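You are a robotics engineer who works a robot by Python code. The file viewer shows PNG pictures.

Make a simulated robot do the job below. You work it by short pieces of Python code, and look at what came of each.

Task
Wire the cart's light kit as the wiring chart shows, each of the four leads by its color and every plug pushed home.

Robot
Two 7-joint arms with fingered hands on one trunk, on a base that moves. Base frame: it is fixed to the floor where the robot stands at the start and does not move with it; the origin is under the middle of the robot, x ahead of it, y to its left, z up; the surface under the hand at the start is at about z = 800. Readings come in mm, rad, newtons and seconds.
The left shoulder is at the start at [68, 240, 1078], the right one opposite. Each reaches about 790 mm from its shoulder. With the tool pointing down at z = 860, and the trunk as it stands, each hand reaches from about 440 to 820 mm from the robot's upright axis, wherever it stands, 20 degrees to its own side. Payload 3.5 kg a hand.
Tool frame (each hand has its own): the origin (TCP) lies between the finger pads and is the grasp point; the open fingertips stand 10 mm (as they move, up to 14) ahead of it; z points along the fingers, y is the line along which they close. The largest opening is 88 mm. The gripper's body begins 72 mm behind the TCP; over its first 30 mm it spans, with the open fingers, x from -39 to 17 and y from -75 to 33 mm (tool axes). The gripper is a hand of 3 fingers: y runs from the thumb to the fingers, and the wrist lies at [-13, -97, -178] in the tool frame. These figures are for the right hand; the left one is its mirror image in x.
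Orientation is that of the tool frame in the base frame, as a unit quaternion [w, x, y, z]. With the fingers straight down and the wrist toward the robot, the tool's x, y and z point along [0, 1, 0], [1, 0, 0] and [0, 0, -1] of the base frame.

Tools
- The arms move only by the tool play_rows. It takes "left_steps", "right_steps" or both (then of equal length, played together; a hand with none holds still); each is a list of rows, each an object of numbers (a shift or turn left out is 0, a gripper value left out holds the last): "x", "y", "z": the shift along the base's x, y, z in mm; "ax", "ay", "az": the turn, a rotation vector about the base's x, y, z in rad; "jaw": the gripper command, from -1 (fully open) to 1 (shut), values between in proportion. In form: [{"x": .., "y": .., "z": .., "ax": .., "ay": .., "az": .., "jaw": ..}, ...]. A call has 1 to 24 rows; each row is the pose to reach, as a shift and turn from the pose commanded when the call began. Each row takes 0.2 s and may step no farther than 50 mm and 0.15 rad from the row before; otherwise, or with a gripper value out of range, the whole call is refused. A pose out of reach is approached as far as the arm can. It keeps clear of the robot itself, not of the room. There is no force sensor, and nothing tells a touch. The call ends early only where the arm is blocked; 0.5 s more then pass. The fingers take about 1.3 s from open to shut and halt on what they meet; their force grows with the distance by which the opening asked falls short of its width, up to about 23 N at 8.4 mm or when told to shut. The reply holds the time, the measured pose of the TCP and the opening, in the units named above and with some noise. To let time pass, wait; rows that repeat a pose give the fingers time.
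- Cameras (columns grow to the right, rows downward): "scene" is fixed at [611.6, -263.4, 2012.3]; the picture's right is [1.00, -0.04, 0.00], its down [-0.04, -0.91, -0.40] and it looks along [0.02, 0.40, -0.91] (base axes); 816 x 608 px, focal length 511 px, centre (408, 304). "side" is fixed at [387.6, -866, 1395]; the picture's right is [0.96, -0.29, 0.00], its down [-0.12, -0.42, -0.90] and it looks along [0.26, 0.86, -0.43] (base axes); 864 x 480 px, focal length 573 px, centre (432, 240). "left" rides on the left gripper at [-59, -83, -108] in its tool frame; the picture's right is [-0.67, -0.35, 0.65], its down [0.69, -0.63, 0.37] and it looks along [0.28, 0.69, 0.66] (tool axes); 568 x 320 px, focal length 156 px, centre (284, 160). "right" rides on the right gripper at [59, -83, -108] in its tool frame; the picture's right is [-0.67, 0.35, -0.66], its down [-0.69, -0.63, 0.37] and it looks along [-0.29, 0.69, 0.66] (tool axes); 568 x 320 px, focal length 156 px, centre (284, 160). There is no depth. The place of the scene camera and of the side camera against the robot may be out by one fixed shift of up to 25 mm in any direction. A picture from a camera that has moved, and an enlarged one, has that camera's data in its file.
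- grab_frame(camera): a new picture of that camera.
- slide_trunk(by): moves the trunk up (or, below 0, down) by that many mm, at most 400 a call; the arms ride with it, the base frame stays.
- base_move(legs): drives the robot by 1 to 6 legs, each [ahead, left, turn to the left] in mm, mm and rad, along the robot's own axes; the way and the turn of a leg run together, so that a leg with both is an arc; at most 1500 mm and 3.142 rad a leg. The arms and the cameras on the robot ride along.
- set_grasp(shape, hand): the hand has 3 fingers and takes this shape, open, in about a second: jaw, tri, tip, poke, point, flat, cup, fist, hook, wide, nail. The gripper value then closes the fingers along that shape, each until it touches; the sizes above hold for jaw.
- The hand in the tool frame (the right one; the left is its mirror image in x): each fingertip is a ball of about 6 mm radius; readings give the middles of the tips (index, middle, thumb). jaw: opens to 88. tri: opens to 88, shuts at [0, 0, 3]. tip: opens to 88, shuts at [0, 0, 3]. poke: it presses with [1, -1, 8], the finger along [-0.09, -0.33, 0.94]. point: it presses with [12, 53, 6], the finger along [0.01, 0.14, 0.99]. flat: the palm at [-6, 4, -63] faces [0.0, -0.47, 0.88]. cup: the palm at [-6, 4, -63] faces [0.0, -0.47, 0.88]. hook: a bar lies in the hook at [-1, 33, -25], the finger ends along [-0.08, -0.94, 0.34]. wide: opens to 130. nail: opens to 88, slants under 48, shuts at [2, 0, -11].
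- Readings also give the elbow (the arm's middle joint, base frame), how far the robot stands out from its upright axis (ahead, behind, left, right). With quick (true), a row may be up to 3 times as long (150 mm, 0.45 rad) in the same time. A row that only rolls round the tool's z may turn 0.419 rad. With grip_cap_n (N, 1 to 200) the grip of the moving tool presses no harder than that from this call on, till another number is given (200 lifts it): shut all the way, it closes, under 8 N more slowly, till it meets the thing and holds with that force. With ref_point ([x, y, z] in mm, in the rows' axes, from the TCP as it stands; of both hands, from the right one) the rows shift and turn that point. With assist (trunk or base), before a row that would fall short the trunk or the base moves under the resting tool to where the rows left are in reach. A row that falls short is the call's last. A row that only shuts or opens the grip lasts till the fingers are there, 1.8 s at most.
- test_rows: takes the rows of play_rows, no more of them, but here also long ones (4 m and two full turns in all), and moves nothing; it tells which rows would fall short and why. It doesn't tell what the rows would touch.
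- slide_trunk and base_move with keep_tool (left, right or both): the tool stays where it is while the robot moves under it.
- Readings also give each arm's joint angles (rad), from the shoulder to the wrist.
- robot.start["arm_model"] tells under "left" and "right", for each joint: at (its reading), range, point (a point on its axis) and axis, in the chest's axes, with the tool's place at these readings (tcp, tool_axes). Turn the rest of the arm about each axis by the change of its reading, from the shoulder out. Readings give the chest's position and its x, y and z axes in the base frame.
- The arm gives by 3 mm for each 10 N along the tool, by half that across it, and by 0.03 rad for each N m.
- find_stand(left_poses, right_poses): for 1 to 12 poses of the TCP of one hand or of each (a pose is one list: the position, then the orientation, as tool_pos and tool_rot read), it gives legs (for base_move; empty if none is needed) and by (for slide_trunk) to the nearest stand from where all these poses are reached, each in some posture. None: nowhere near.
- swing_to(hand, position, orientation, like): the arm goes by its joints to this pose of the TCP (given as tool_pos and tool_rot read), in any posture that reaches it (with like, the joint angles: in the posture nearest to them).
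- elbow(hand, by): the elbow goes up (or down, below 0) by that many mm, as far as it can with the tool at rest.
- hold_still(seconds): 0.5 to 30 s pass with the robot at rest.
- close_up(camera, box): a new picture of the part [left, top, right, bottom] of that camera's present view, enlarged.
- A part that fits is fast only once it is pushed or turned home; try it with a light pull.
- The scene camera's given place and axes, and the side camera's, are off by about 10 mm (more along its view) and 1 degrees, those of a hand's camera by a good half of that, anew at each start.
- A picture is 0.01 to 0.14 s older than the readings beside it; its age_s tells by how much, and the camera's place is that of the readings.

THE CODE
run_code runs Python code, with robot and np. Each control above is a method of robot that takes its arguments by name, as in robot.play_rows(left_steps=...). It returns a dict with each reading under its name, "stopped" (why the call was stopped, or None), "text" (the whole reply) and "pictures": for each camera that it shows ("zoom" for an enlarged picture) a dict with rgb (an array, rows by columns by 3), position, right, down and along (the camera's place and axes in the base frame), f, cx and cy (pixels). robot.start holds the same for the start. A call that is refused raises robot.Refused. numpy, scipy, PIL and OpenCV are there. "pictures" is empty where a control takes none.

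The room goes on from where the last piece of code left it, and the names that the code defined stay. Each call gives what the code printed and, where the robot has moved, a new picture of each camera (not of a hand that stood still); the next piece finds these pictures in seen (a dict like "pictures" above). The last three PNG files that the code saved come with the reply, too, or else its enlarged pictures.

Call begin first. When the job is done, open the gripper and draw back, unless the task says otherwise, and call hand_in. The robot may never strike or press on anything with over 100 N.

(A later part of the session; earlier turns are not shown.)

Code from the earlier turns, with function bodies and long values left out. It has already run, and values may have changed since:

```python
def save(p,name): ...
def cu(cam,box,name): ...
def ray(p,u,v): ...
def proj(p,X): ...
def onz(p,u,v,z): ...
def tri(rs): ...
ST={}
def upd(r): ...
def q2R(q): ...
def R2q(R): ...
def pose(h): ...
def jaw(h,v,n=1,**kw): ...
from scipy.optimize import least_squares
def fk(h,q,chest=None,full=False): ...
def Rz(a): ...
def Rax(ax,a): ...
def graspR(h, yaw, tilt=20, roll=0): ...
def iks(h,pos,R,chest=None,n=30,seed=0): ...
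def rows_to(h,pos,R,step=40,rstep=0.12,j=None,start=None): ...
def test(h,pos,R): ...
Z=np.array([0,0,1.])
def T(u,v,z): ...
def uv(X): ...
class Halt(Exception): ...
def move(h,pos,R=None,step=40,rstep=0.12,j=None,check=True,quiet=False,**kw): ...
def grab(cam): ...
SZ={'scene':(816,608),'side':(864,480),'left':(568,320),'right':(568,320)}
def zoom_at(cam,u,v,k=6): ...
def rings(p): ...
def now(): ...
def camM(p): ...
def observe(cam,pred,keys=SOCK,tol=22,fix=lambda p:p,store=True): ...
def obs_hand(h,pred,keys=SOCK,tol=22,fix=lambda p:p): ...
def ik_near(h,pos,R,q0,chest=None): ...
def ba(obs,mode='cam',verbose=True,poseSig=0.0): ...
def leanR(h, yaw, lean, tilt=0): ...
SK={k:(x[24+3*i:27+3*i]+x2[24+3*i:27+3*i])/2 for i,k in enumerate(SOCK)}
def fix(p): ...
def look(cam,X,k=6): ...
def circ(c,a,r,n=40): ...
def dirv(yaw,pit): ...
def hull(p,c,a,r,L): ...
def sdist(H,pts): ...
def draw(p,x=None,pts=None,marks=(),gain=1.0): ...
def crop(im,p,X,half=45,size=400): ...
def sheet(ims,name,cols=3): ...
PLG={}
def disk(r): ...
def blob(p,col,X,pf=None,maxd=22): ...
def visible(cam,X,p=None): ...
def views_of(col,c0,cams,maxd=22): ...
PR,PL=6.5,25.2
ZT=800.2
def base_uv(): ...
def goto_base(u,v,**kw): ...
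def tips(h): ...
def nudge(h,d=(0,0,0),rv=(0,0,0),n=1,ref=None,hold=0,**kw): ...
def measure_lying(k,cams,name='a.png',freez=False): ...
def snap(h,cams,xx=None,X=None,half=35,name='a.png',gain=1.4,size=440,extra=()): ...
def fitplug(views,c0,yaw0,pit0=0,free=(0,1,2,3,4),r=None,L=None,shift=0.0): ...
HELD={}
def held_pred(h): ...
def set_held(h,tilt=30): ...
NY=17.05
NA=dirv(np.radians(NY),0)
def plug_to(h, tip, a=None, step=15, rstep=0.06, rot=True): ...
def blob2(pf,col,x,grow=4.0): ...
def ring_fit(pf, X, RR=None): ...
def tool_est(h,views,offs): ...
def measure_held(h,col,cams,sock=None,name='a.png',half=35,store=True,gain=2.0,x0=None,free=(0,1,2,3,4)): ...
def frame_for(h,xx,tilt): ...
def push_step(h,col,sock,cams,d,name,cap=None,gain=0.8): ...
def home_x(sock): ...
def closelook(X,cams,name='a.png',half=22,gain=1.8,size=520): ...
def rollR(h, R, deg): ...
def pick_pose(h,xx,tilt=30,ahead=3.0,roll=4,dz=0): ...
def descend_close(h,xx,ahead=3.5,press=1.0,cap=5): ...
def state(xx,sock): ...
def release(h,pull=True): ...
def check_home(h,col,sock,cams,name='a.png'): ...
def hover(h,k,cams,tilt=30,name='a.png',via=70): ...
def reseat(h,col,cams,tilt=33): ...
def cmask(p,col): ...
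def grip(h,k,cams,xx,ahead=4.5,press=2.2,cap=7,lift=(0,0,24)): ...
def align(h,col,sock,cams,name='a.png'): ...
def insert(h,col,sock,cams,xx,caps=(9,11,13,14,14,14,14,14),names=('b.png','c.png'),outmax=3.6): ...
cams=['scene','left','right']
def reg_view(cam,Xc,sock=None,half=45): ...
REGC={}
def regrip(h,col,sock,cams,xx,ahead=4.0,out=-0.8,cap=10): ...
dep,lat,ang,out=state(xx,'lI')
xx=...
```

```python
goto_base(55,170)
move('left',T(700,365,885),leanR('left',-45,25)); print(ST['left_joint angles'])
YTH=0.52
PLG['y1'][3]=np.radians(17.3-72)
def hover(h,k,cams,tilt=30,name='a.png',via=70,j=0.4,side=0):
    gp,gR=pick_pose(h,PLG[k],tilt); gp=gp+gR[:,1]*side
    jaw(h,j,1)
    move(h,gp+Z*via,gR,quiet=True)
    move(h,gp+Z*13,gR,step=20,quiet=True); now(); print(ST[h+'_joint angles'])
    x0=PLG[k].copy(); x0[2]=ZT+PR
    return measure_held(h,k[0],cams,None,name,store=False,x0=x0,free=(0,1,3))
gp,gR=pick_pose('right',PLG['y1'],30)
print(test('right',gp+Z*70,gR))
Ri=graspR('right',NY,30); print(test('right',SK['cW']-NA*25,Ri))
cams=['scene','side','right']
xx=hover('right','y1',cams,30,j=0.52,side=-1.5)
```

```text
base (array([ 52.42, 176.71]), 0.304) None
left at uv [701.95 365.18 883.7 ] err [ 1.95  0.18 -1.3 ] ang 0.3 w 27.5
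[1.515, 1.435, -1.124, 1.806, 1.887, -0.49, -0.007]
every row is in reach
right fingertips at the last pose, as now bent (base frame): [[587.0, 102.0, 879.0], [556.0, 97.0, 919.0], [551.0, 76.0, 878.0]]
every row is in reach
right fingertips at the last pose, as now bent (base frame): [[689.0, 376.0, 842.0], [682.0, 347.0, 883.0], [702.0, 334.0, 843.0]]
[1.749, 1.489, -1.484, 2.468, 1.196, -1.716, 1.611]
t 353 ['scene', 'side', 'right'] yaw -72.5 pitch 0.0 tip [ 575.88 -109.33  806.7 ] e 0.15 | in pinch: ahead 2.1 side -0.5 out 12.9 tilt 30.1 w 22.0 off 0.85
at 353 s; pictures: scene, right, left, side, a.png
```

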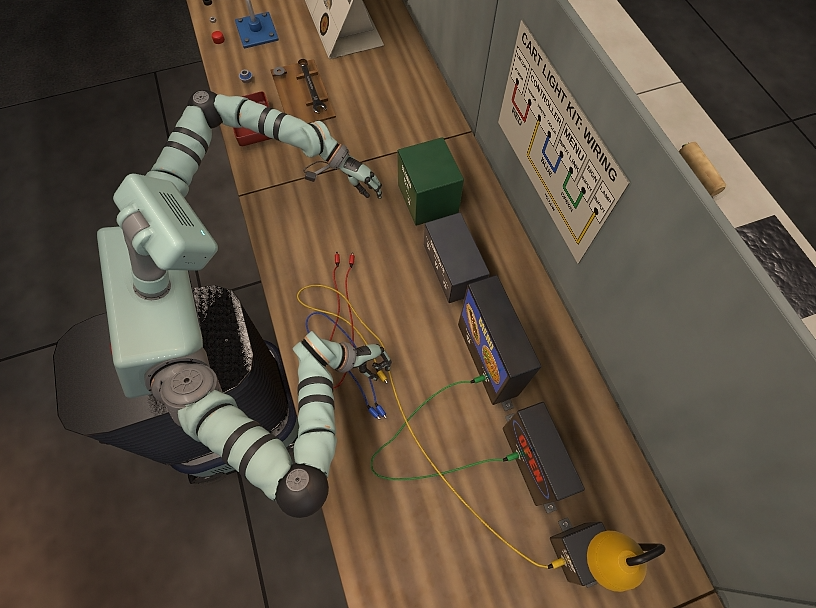

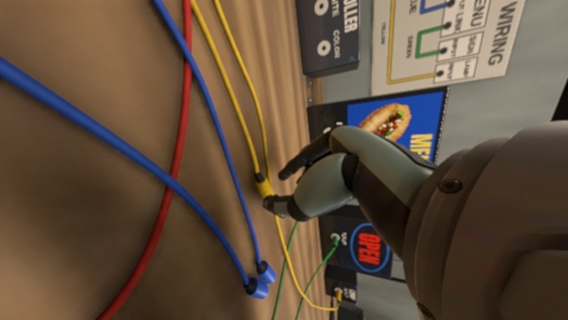

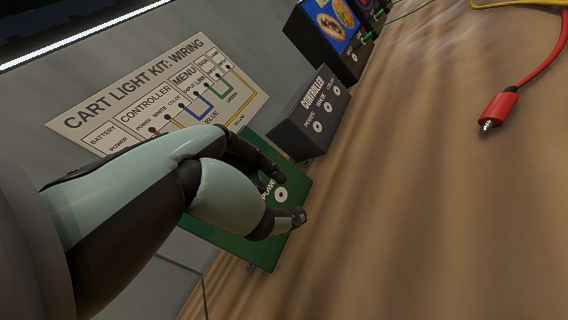

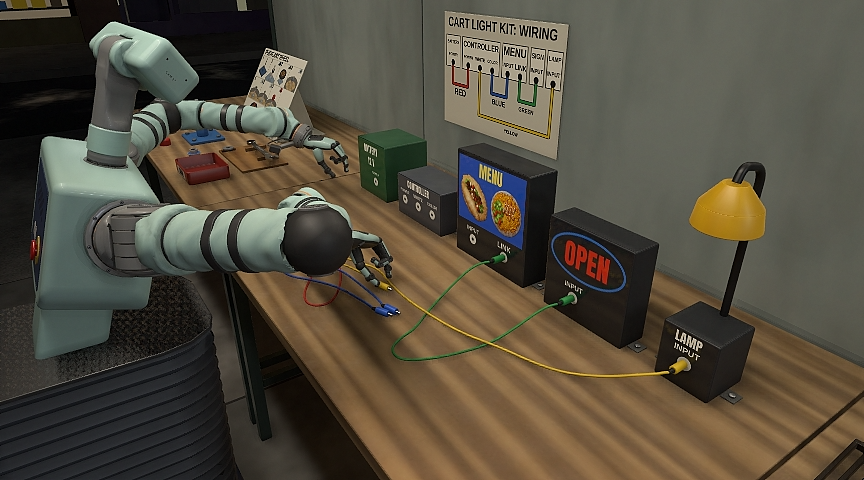

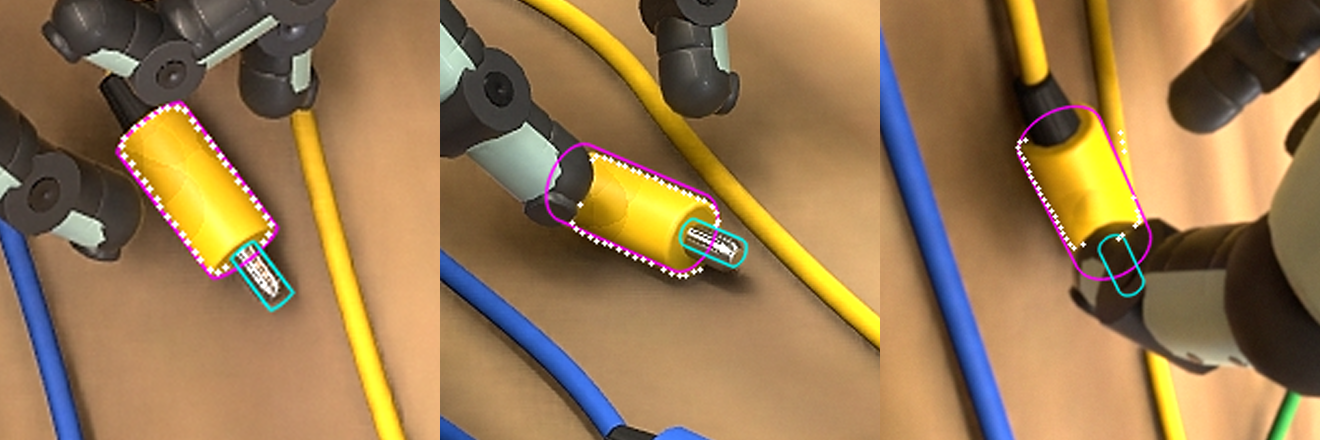

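```python
def grip(h,k,cams,xx,ahead=4.5,press=2.0,cap=7,lift=(0,0,24),side=0,sweep=0):
    a=dirv(xx[3],0); yv=pose(h)[1][:,1]*np.array([1,1,0])
    nudge(h,measure_held.d-a*ahead+Z*5+yv*side,n=2); now()
    xx=measure_held(h,k[0],cams,None,'c.png',store=False,x0=xx,free=(0,1,3))
    d=measure_held.d-a*ahead+yv*side; f0=np.array(ST[h+'_fingertips'])
    nudge(h,d*np.array([1,1,0]),n=1)
    dz=max(d[2],-7)
    if sweep:
        nudge(h,Z*(dz+1.0),n=2); nudge(h,yv*sweep,n=2); nudge(h,-yv*(sweep+side),n=1); nudge(h,-Z*(1+press),n=1)
    else: nudge(h,Z*(dz-press),n=2)
    now()
    print('down',uv(pose(h)[0]),[uv(t)[2].round(1) for t in tips(h)[[0,2]]],(np.array(ST[h+'_fingertips'])-f0)[[0,2]].ravel())
    jaw(h,1,1,grip_cap_n=cap); now()
    print('shut',uv(pose(h)[0]),[uv(t)[2].round(1) for t in tips(h)[[0,2]]],ST[h+'_fingertips'])
    measure_held(h,k[0],cams,None,'a.png',x0=xx)
    nudge(h,Z*6,n=1); nudge(h,T(*lift)-Z*6,n=2,grip_cap_n=cap+1); now()
    print('up',ST[h+'_fingertips'])
    return measure_held(h,k[0],cams,None,'b.png')
xx=grip('right','y1',cams,xx,side=-3.5,sweep=5.5,lift=(0,0,30))
```

```text
t 354 ['scene', 'side', 'right'] yaw -73.3 pitch 0.0 tip [ 575.41 -109.7   806.7 ] e 0.17 | in pinch: ahead 3.8 side 3.7 out 5.3 tilt 30.0 w 22.0 off 0.61
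down [566.08 -79.12 811.5 ] [np.float64(809.9), np.float64(808.4)] [ 0.   0.   0.  -0.7  0.   0.9]
shut [566.35 -79.93 810.5 ] [np.float64(807.8), np.float64(808.3)] [[0.3, 10.7, 3.8], [-6.8, -2.9, -45.9], [-2.2, -10.5, 3.0]]
t 359 ['scene', 'side', 'right'] yaw -68.8 pitch -1.7 tip [ 577.35 -108.55  805.28] e 0.14 | in pinch: ahead 6.4 side 1.8 out 0.4 tilt 32.1 w 6.0 off 0.48
up [[1.1, 10.0, 2.9], [-6.9, -2.8, -45.1], [-1.4, -10.4, 3.0]]
t 361 ['scene', 'side', 'right'] yaw -69.6 pitch -8.8 tip [ 575.07 -108.27  831.02] e 0.23 | in pinch: ahead 5.1 side 1.0 out 0.4 tilt 39.0 w 8.1 off 0.35
at 361 s; pictures: scene, right, side, c.png, a.png, b.png
```

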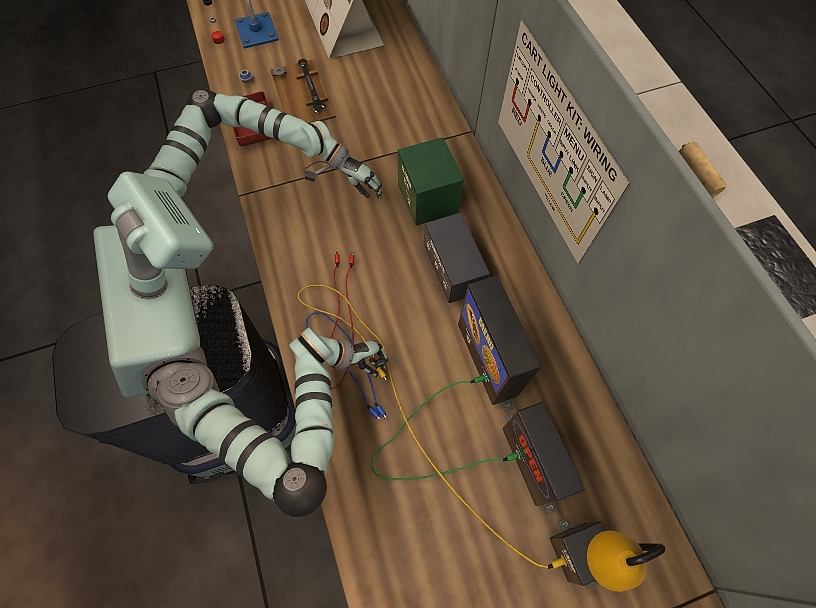

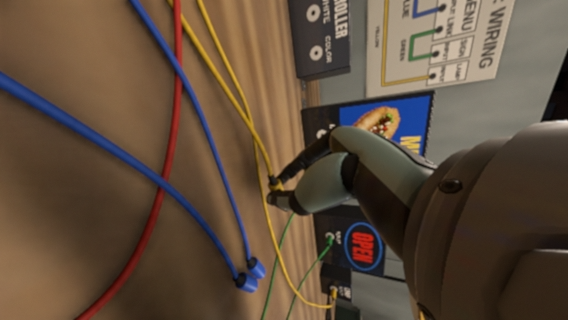

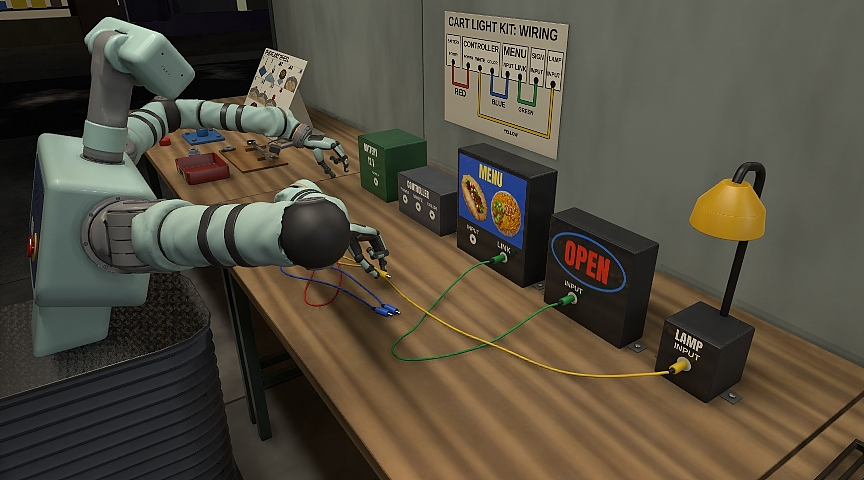

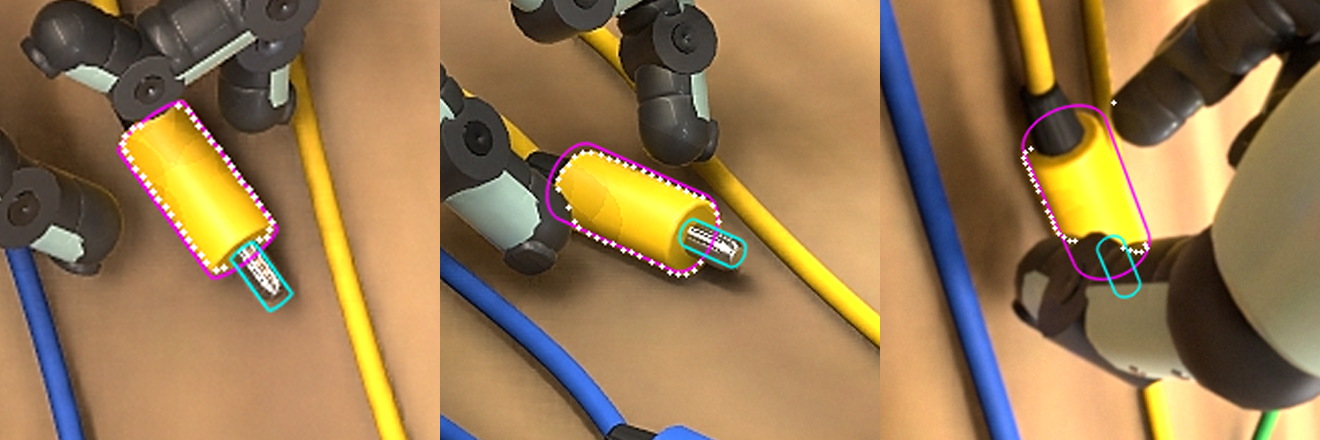

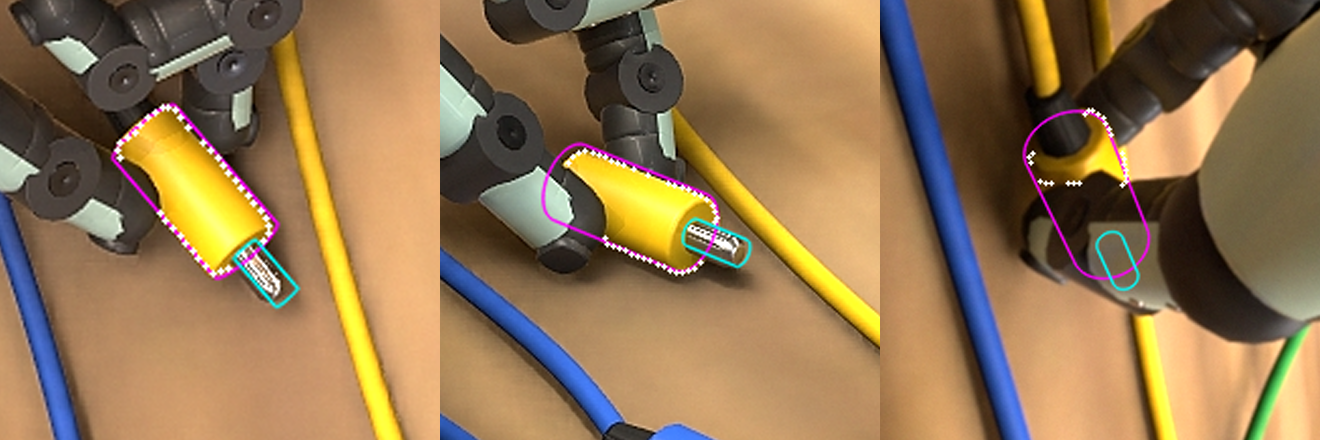

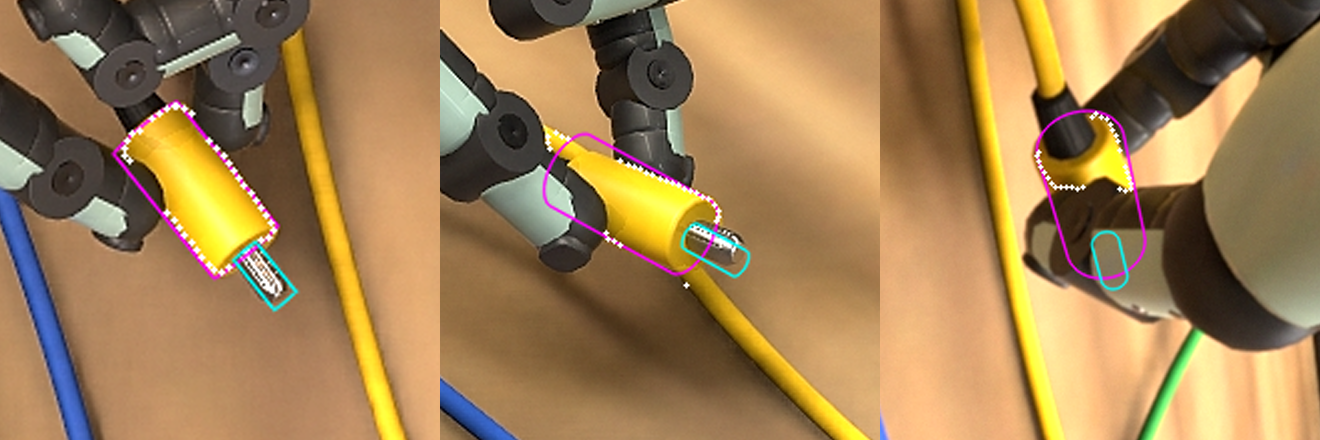

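```python
def nominal_axis(h,tilt):
    t=np.radians(tilt); HELD[h]=(HELD[h][0],np.array([(-1 if h=='right' else 1)*np.cos(t),0,np.sin(t)]))
nominal_axis('right',30); YTH=0.45
move('right',T(640,-20,870),graspR('right',17.3-40,30),step=35,rstep=0.12)
move('right',T(720,120,855),graspR('right',NY,30),step=35,rstep=0.12)
plug_to('right',SK['cW']-NA*15,rot=False); now(); print(ST['right_joint angles'])
cams=['scene','left','right','side']
xx=measure_held('right','y',cams,'cW','a.png')
```

```text
right at uv [640.86 -20.29 869.5 ] err [ 0.86 -0.29 -0.5 ] ang 0.5 w 7.5
right at uv [720.52 123.84 856.4 ] err [0.52 3.84 1.4 ] ang 0.3 w 6.6
shift [26.62  8.8  -8.17] turn [0. 0. 0.]
[1.766, 0.876, -1.281, 1.405, 1.892, -0.859, -0.637]
t 366 ['scene*', 'left*', 'right*', 'side*'] yaw 2.0 pitch 2.8 tip [-12.52  -0.3   -0.52] e 0.19 | in pinch: ahead 6.3 side 2.5 out 2.4 tilt 27.5 w 8.2 off 0.28
at 366 s; pictures: scene, right, side, a.png
```

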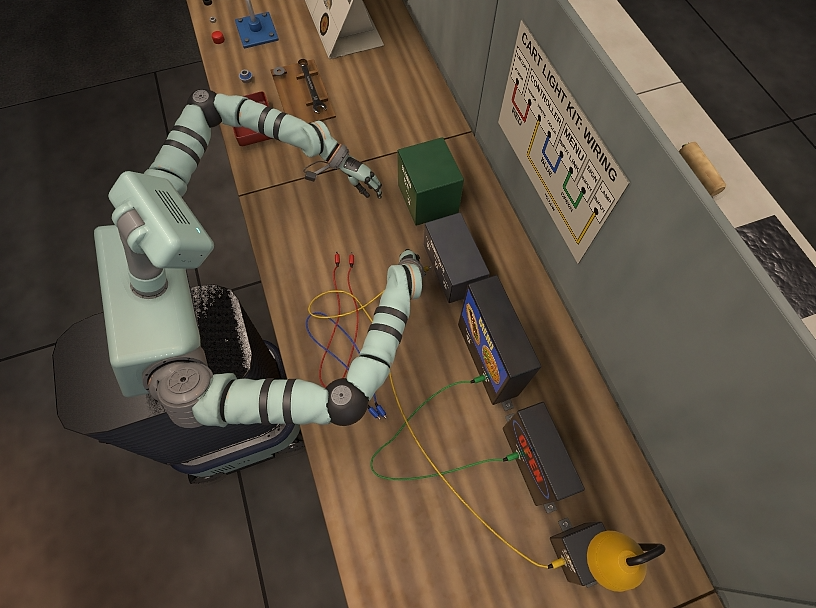

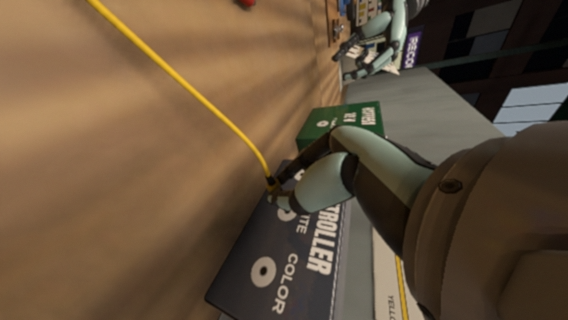

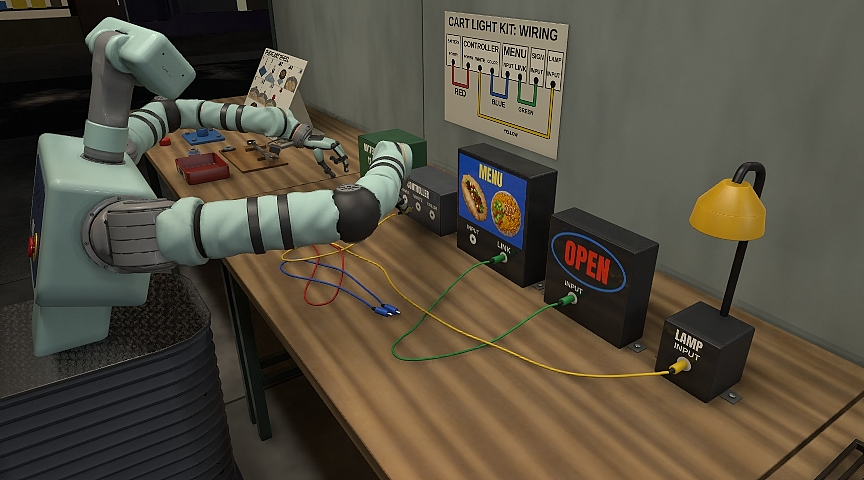

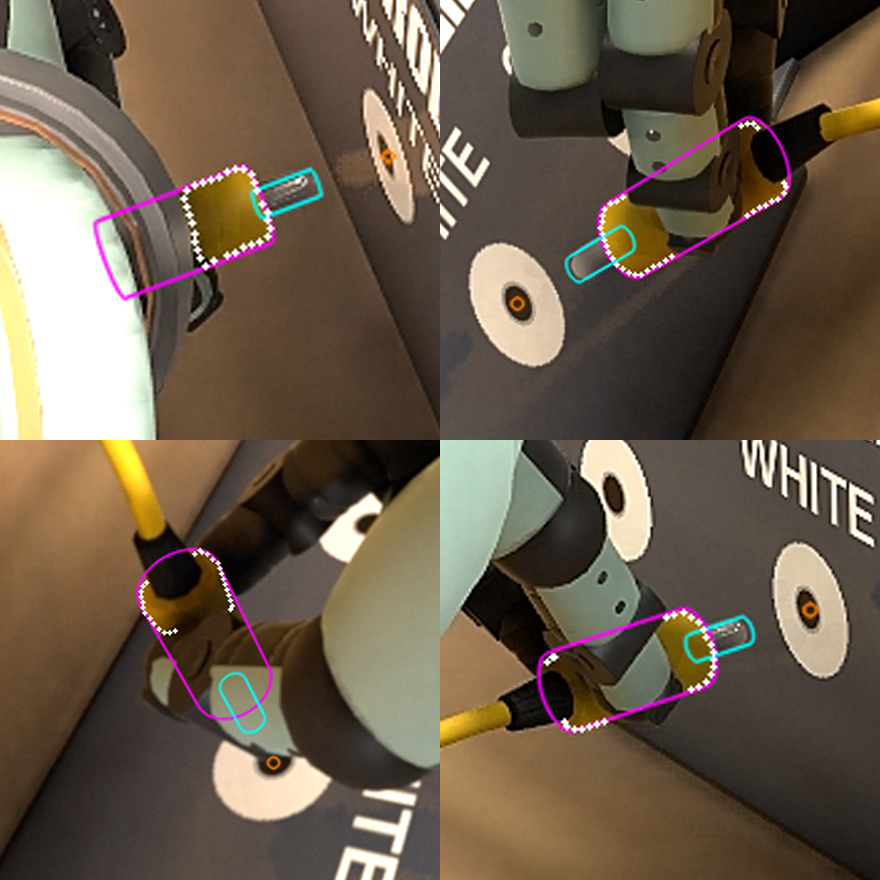

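```python
def start_pin(h,col,sock,cams,xx):
    dep,lat,ang,out=state(xx,sock)
    rows=[dict(zip('xyz',map(float,d))) for d in (-lat+NA*max(0,-dep-1.2),-lat+NA*(1.5-dep),-lat+NA*(4.0-dep)+Z*0.2,-lat+NA*(5.5-dep)+Z*0.4)]
    upd(robot.play_rows(**{h+'_steps':rows},grip_cap_n=9)); now()
    for it in range(3):
        xx=measure_held(h,col,cams,sock,'b.png'); dep,lat,ang,out=state(xx,sock)
        if dep>3.0: return xx,True
        if ang>9 or np.linalg.norm(lat)>1.8 or out>4.5: break
        e=xx[:3]-SK[sock]; lc=e-NA*(e@NA)
        nudge(h,NA*2.0-0.8*lc,n=1); now()
    return xx,False
def let_go(h,back=2.0,j=0.42):
    nudge(h,-NA*back,n=1); jaw(h,j,2); now()
xx,ok=align('right','y','cW',cams)
if ok: xx,ok=start_pin('right','y','cW',cams,xx)
print(ok,ST['right_fingertips'])
if ok:
    let_go('right'); xx=measure_held('right','y',cams,'cW','c.png',store=False,x0=xx)
```

```text
shift [9.52 0.31 0.52] turn [ 0.01  2.76 -2.  ]
t 368 ['scene*', 'left*', 'right*', 'side*'] yaw 1.3 pitch 0.3 tip [-3.91 -0.7   0.93] e 0.17 | in pinch: ahead 6.7 side 1.9 out 2.6 tilt 27.2 w 8.0 off 0.26
t 369 ['scene', 'left*', 'right*', 'side*'] yaw 2.3 pitch 1.9 tip [ 2.91 -0.12  0.15] e 0.17 | in pinch: ahead 4.5 side 1.8 out 3.6 tilt 25.6 w 5.3 off 0.31
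t 370 ['scene', 'left*', 'right', 'side*'] yaw 2.5 pitch 1.0 tip [ 3.73  0.03 -0.06] e 0.20 | in pinch: ahead 4.3 side 1.6 out 3.7 tilt 26.4 w 5.3 off 0.63
True [[0.8, 7.3, 2.9], [-6.7, -2.4, -48.8], [-0.2, -9.7, 2.4]]
t 373 ['scene', 'left*', 'right', 'side*'] yaw 6.7 pitch -1.7 tip [ 4.23  1.38 -3.05] e 0.24 | in pinch: ahead 5.3 side 2.5 out 3.7 tilt 28.9 w 23.3 off 0.47
at 373 s; pictures: scene, right, side, a.png, b.png, c.png
```

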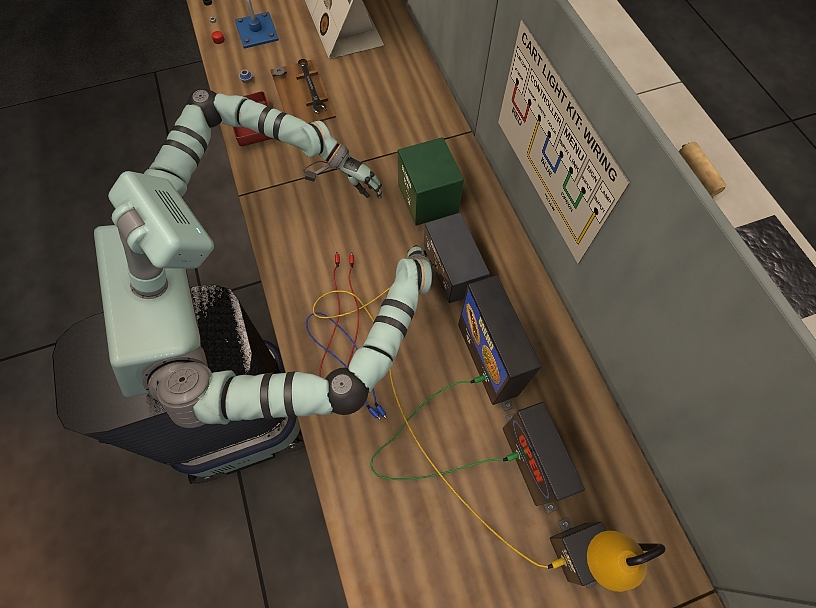

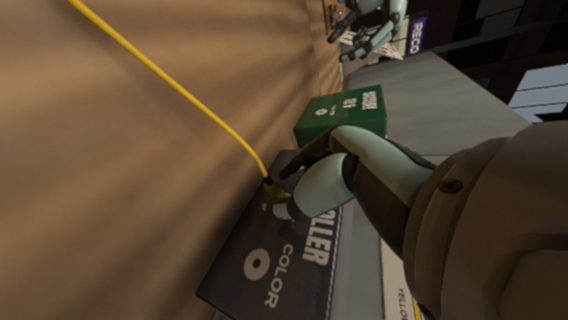

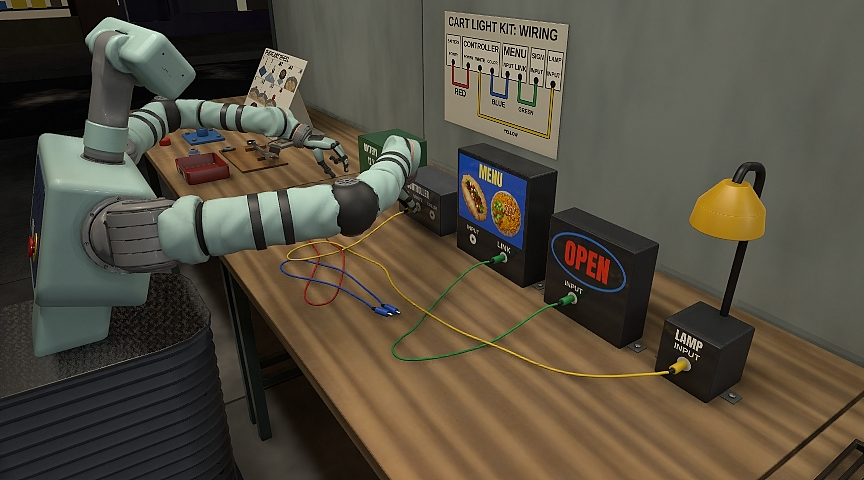

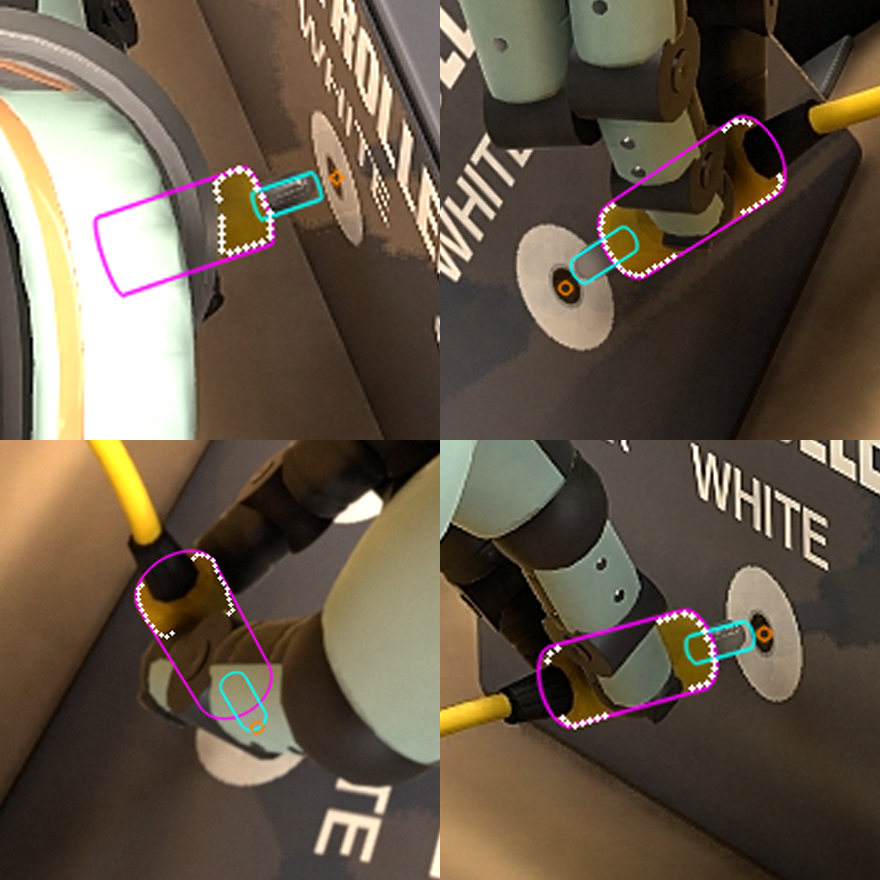

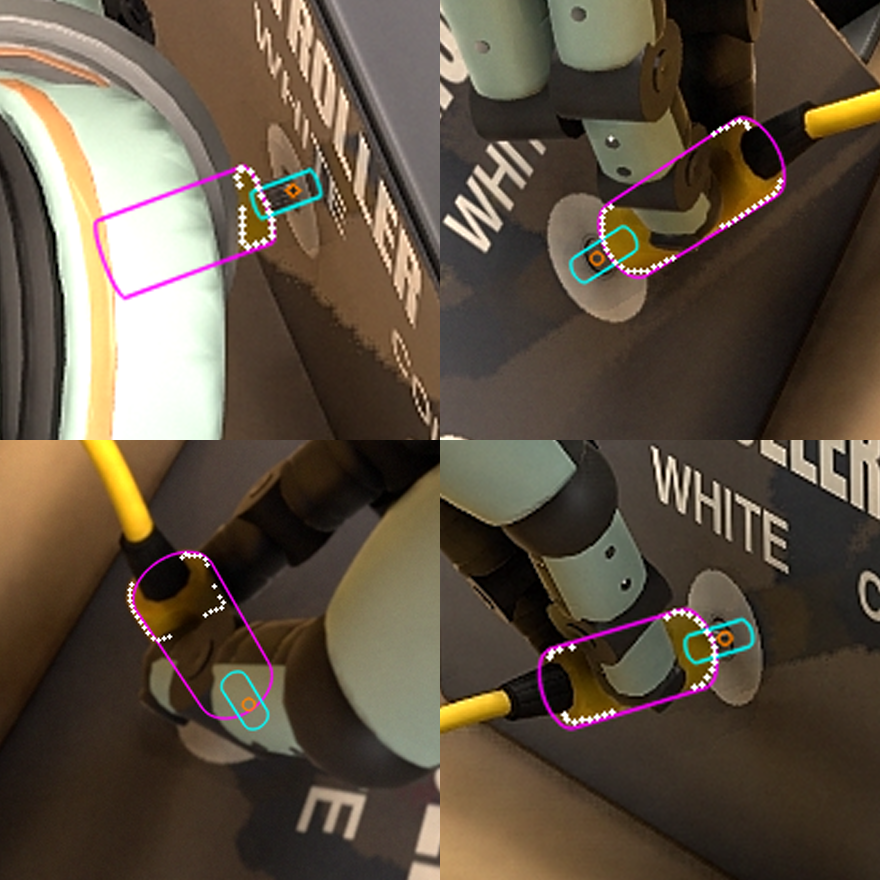

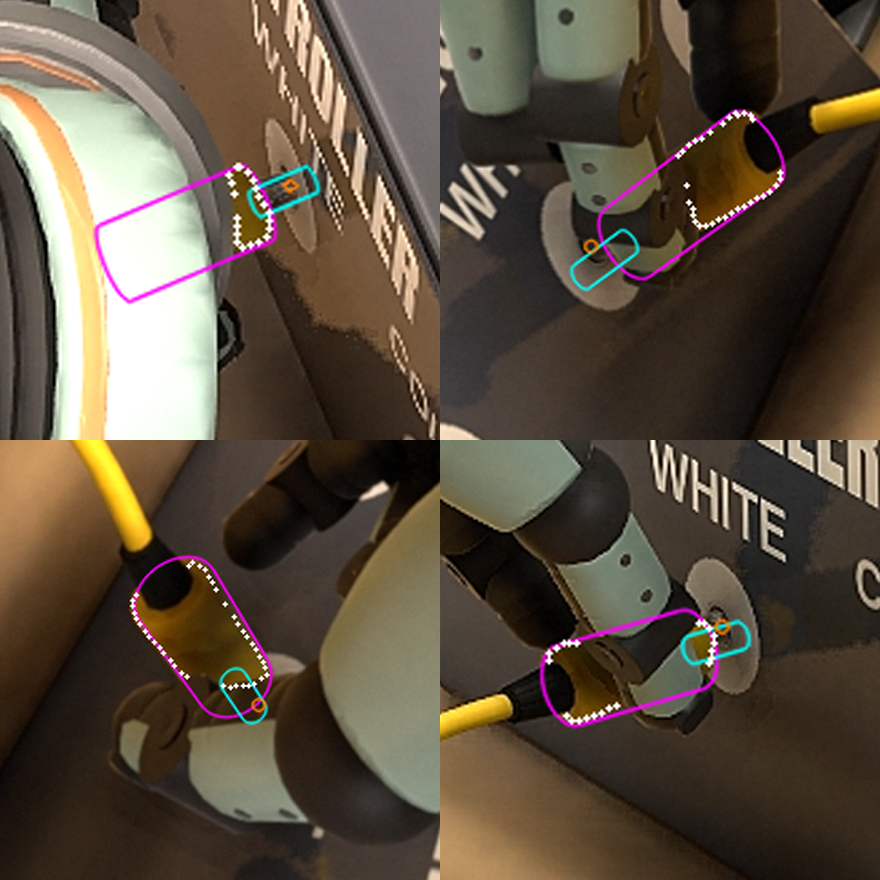

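```python
PINCON=None
def fitplug(views,c0,yaw0,pit0=0,free=(0,1,2,3,4),r=None,L=None,shift=0.0):
    x0=np.r_[c0,yaw0,pit0,r or PR,L or PL]; free=list(free); nv=len(views); nf=len(free)
    def res(y,sc):
        x=x0.copy(); x[free]=y[:nf]; out=[]; a=dirv(x[3],x[4])
        for i,(p,pts) in enumerate(views):
            s=p['f']/((x[:3]-p['position'])@p['along'])
            off=y[nf+2*i:nf+2*i+2] if shift else np.zeros(2)
            d=(sdist(hull(p,x[:3],a,x[5],x[6]),pts+off*s)+0.5)/s
            c=np.where(d>0,3*sc,sc)
            out.append(np.sign(d)*c*np.sqrt(np.log1p((d/c)**2)))
            if shift: out.append(off/shift*0.6)
        out.append((x[:3]-x0[:3])*0.02); out.append((x[3:5]-x0[3:5])*1.0)
        if PINCON is not None: out.append(np.cross(PINCON+NA*1.0-x[:3],a)*2.0)
        return np.concatenate(out)
    y=np.r_[x0[free],np.zeros(2*nv if shift else 0)]; xs=np.r_[np.array([1,1,1,.05,.05,1,1])[free],np.ones(len(y)-nf)]
    for sc in (1.5,0.5,0.22):
        s=least_squares(res,y,x_scale=xs,args=(sc,),max_nfev=40); y=s.x
    x=x0.copy(); x[free]=y[:nf]
    fitplug.off=y[nf:].reshape(-1,2)
    return x,float(np.median(np.abs(s.fun)))
def finish(h,col,sock,cams,xx):
    global PINCON
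    PINCON=SK[sock]
    try:
        xx=regrip(h,col,sock,cams,xx,ahead=5.0,out=-0.9); print(ST[h+'_fingertips'])
        dep,lat,ang,out=state(xx,sock); ok=False
        if out<1.5 and ang<9:
            xx,ok=insert(h,col,sock,cams,xx,caps=(12,13,14,14,14,14,14),names=('c.png','c.png')); print(ok,ST[h+'_fingertips'])
    finally: PINCON=None
    return xx,ok
xx,ok=finish('right','y','cW',cams,xx)
```

```text
t 373 ['scene', 'left*', 'right', 'side*'] yaw 4.8 pitch 4.3 tip [4.18 0.35 0.27] e 0.25 | in pinch: ahead 4.8 side 2.3 out 3.2 tilt 23.1 w 23.3 off 0.35
  regrip shift [ 0.01  1.62 -4.19]
t 374 ['scene', 'left*', 'right', 'side*'] yaw 4.0 pitch 3.4 tip [4.22 0.21 0.08] e 0.26 | in pinch: ahead 4.7 side 0.6 out -1.1 tilt 24.0 w 23.3 off 0.42
  regrip shift [-0.29  0.07  0.22]
t 376 ['scene', 'left*', 'right*', 'side*'] yaw -1.8 pitch 2.1 tip [ 3.71 -0.21  0.04] e 0.17 | in pinch: ahead 4.6 side 1.9 out -1.6 tilt 25.5 w 7.1 off 0.35
[[1.8, 9.5, 4.1], [-6.7, -3.4, -46.3], [-0.1, -10.0, 2.1]]
t 378 ['scene', 'left*', 'right', 'side*'] yaw -2.4 pitch -0.2 tip [ 3.79 -0.26  0.04] e 0.20 | in pinch: ahead 2.6 side 1.0 out -2.5 tilt 27.7 w 7.8 off 0.35
t 379 ['left*', 'right', 'side*'] yaw 2.6 pitch 3.4 tip [ 4.4  -0.02  0.1 ] e 0.22 | in pinch: ahead 0.8 side 1.3 out -0.8 tilt 23.9 w 7.4 off 0.64
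t 380 ['left', 'right', 'side*'] yaw -5.0 pitch -3.2 tip [ 4.91 -0.47 -0.19] e 0.22 | in pinch: ahead 0.0 side 0.5 out -1.4 tilt 30.5 w 7.2 off 0.29
t 381 ['left', 'right', 'side'] yaw -7.6 pitch -1.3 tip [ 6.33 -0.75 -0.11] e 0.18 | in pinch: ahead -1.4 side 0.9 out -0.5 tilt 28.5 w 7.0 off 0.27
t 382 ['left', 'right', 'side'] yaw -3.8 pitch -0.1 tip [10.28 -0.57  0.03] e 0.19 | in pinch: ahead -1.9 side 1.6 out -1.0 tilt 27.3 w 6.9 off 0.69
t 383 ['left', 'right', 'side'] yaw -3.1 pitch -0.2 tip [10.34 -0.43  0.08] e 0.21 | in pinch: ahead -2.1 side 1.8 out -1.0 tilt 27.5 w 6.9 off 0.74
True [[1.3, 8.9, 4.3], [-7.1, -1.8, -49.4], [6.3, -9.4, 1.8]]
at 383 s; pictures: scene, right, side, a.png, b.png, c.png
```

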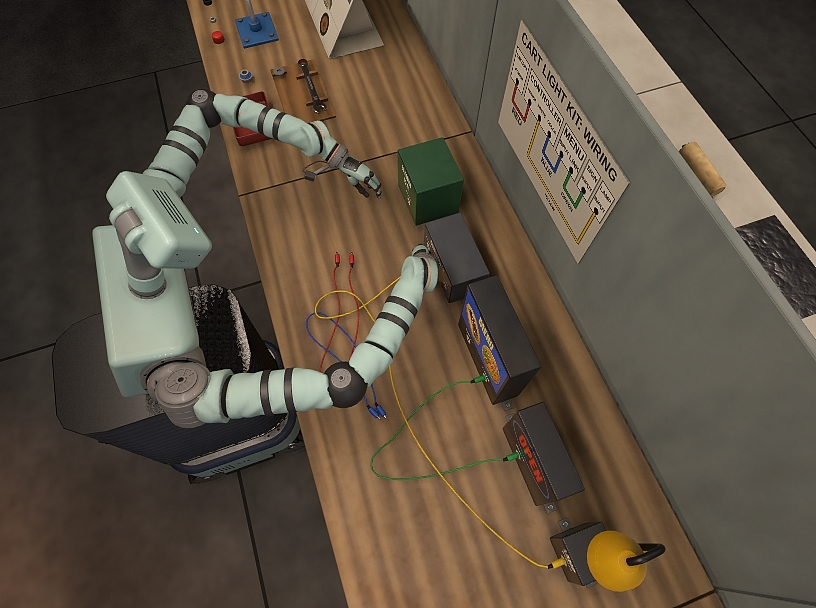

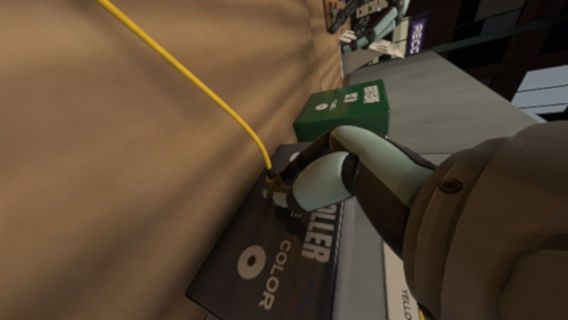

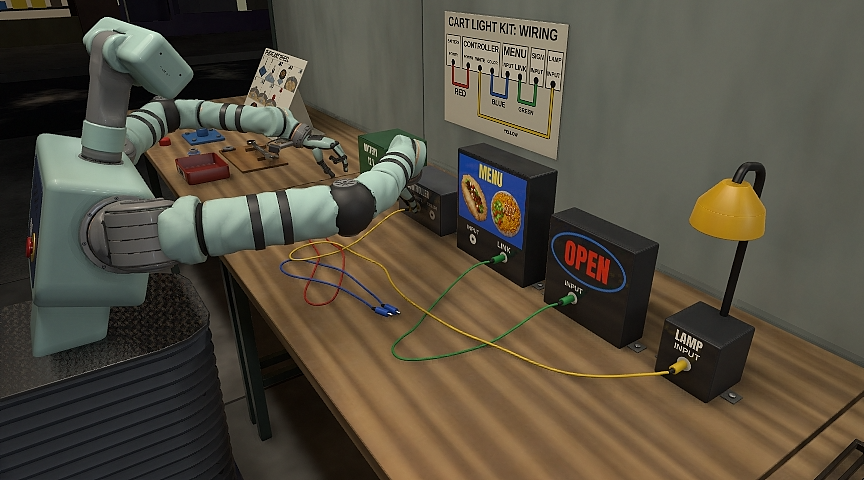

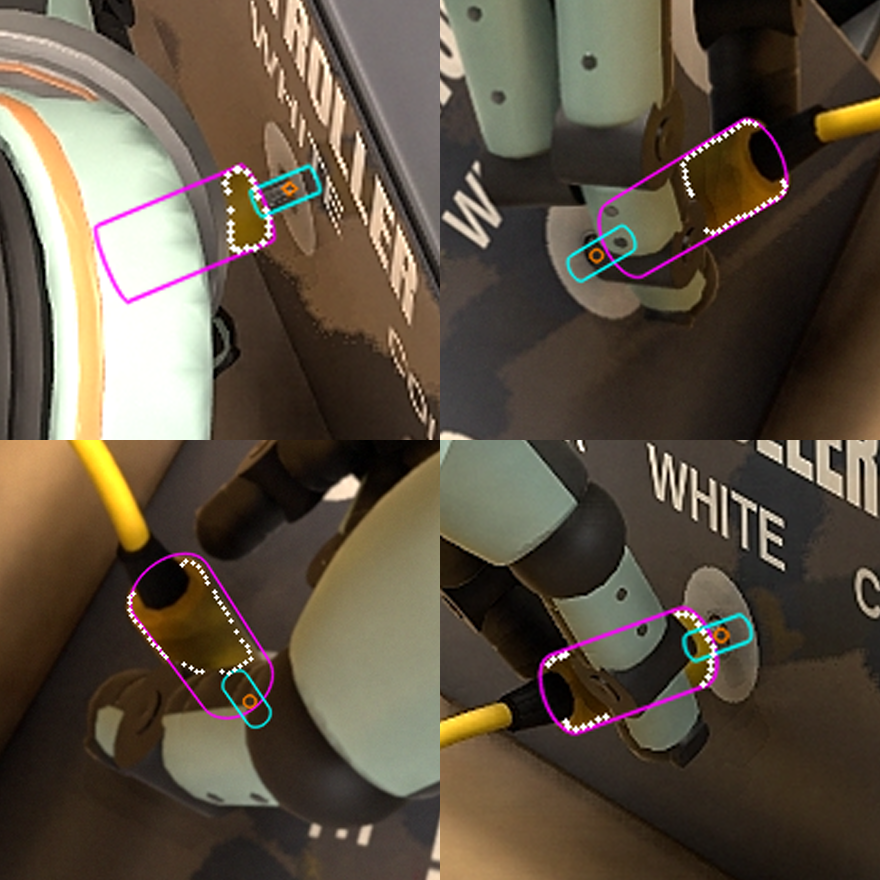

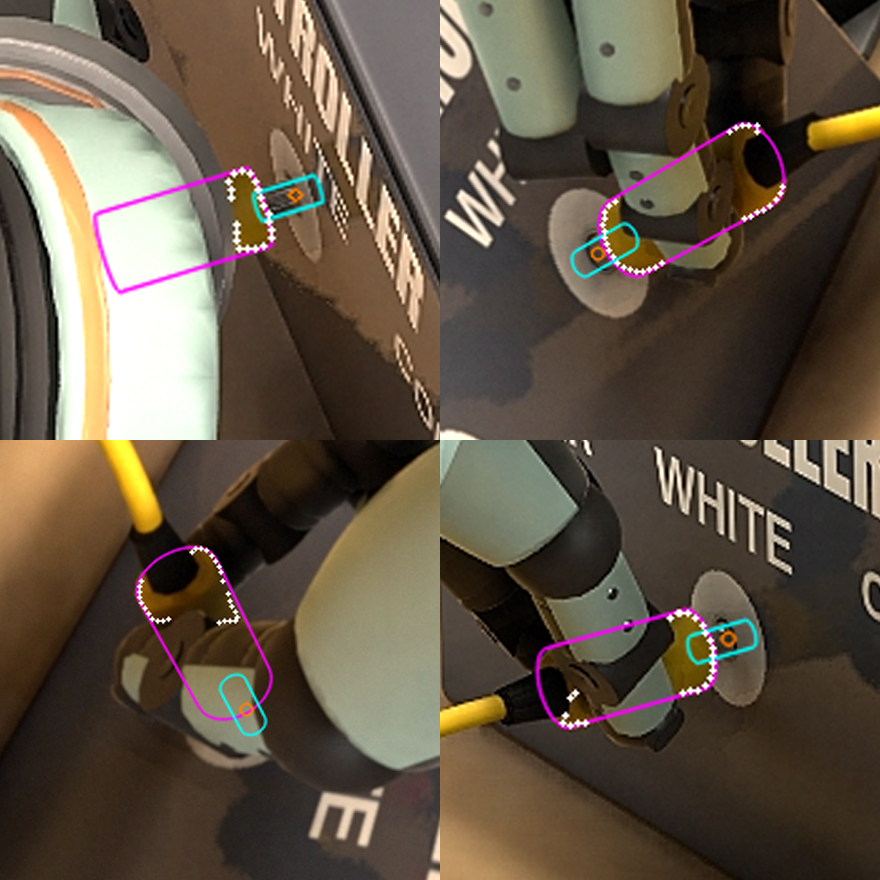

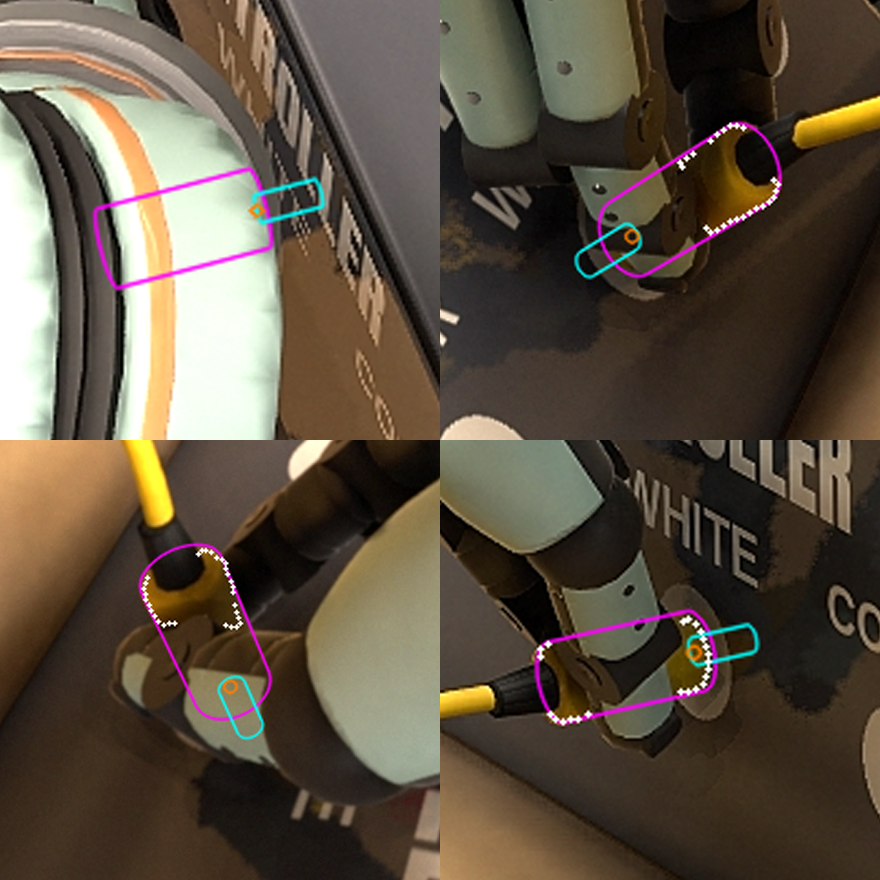

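```python
nudge('right',-NA*3,n=1)
release('right'); YTH=0.48
check_home('right','y','cW',['scene','left','side'])
move('right',T(620,-330,930),graspR('right',17.3-60,20)); now()
b=cu('scene',[285,240,445,440],'b.png')
c=cu('scene',[345,385,413,436],'c.png')
```

```text
t 389 ['scene*', 'left*', 'side*'] yaw 0.5 pitch 0.7 tip [ 9.04 -0.18  0.64] e 0.16 | in pinch: ahead 70.0 side 8.0 out 49.6 tilt 26.7 w 32.4 off 0.22
cW barrel centre from ring [-13.56  -0.27   0.35]
right at uv [ 621.15 -326.69  927.1 ] err [ 1.15  3.31 -2.9 ] ang 0.4 w 32.4
at 393 s; pictures: scene, right, side, a.png, b.png, c.png
```

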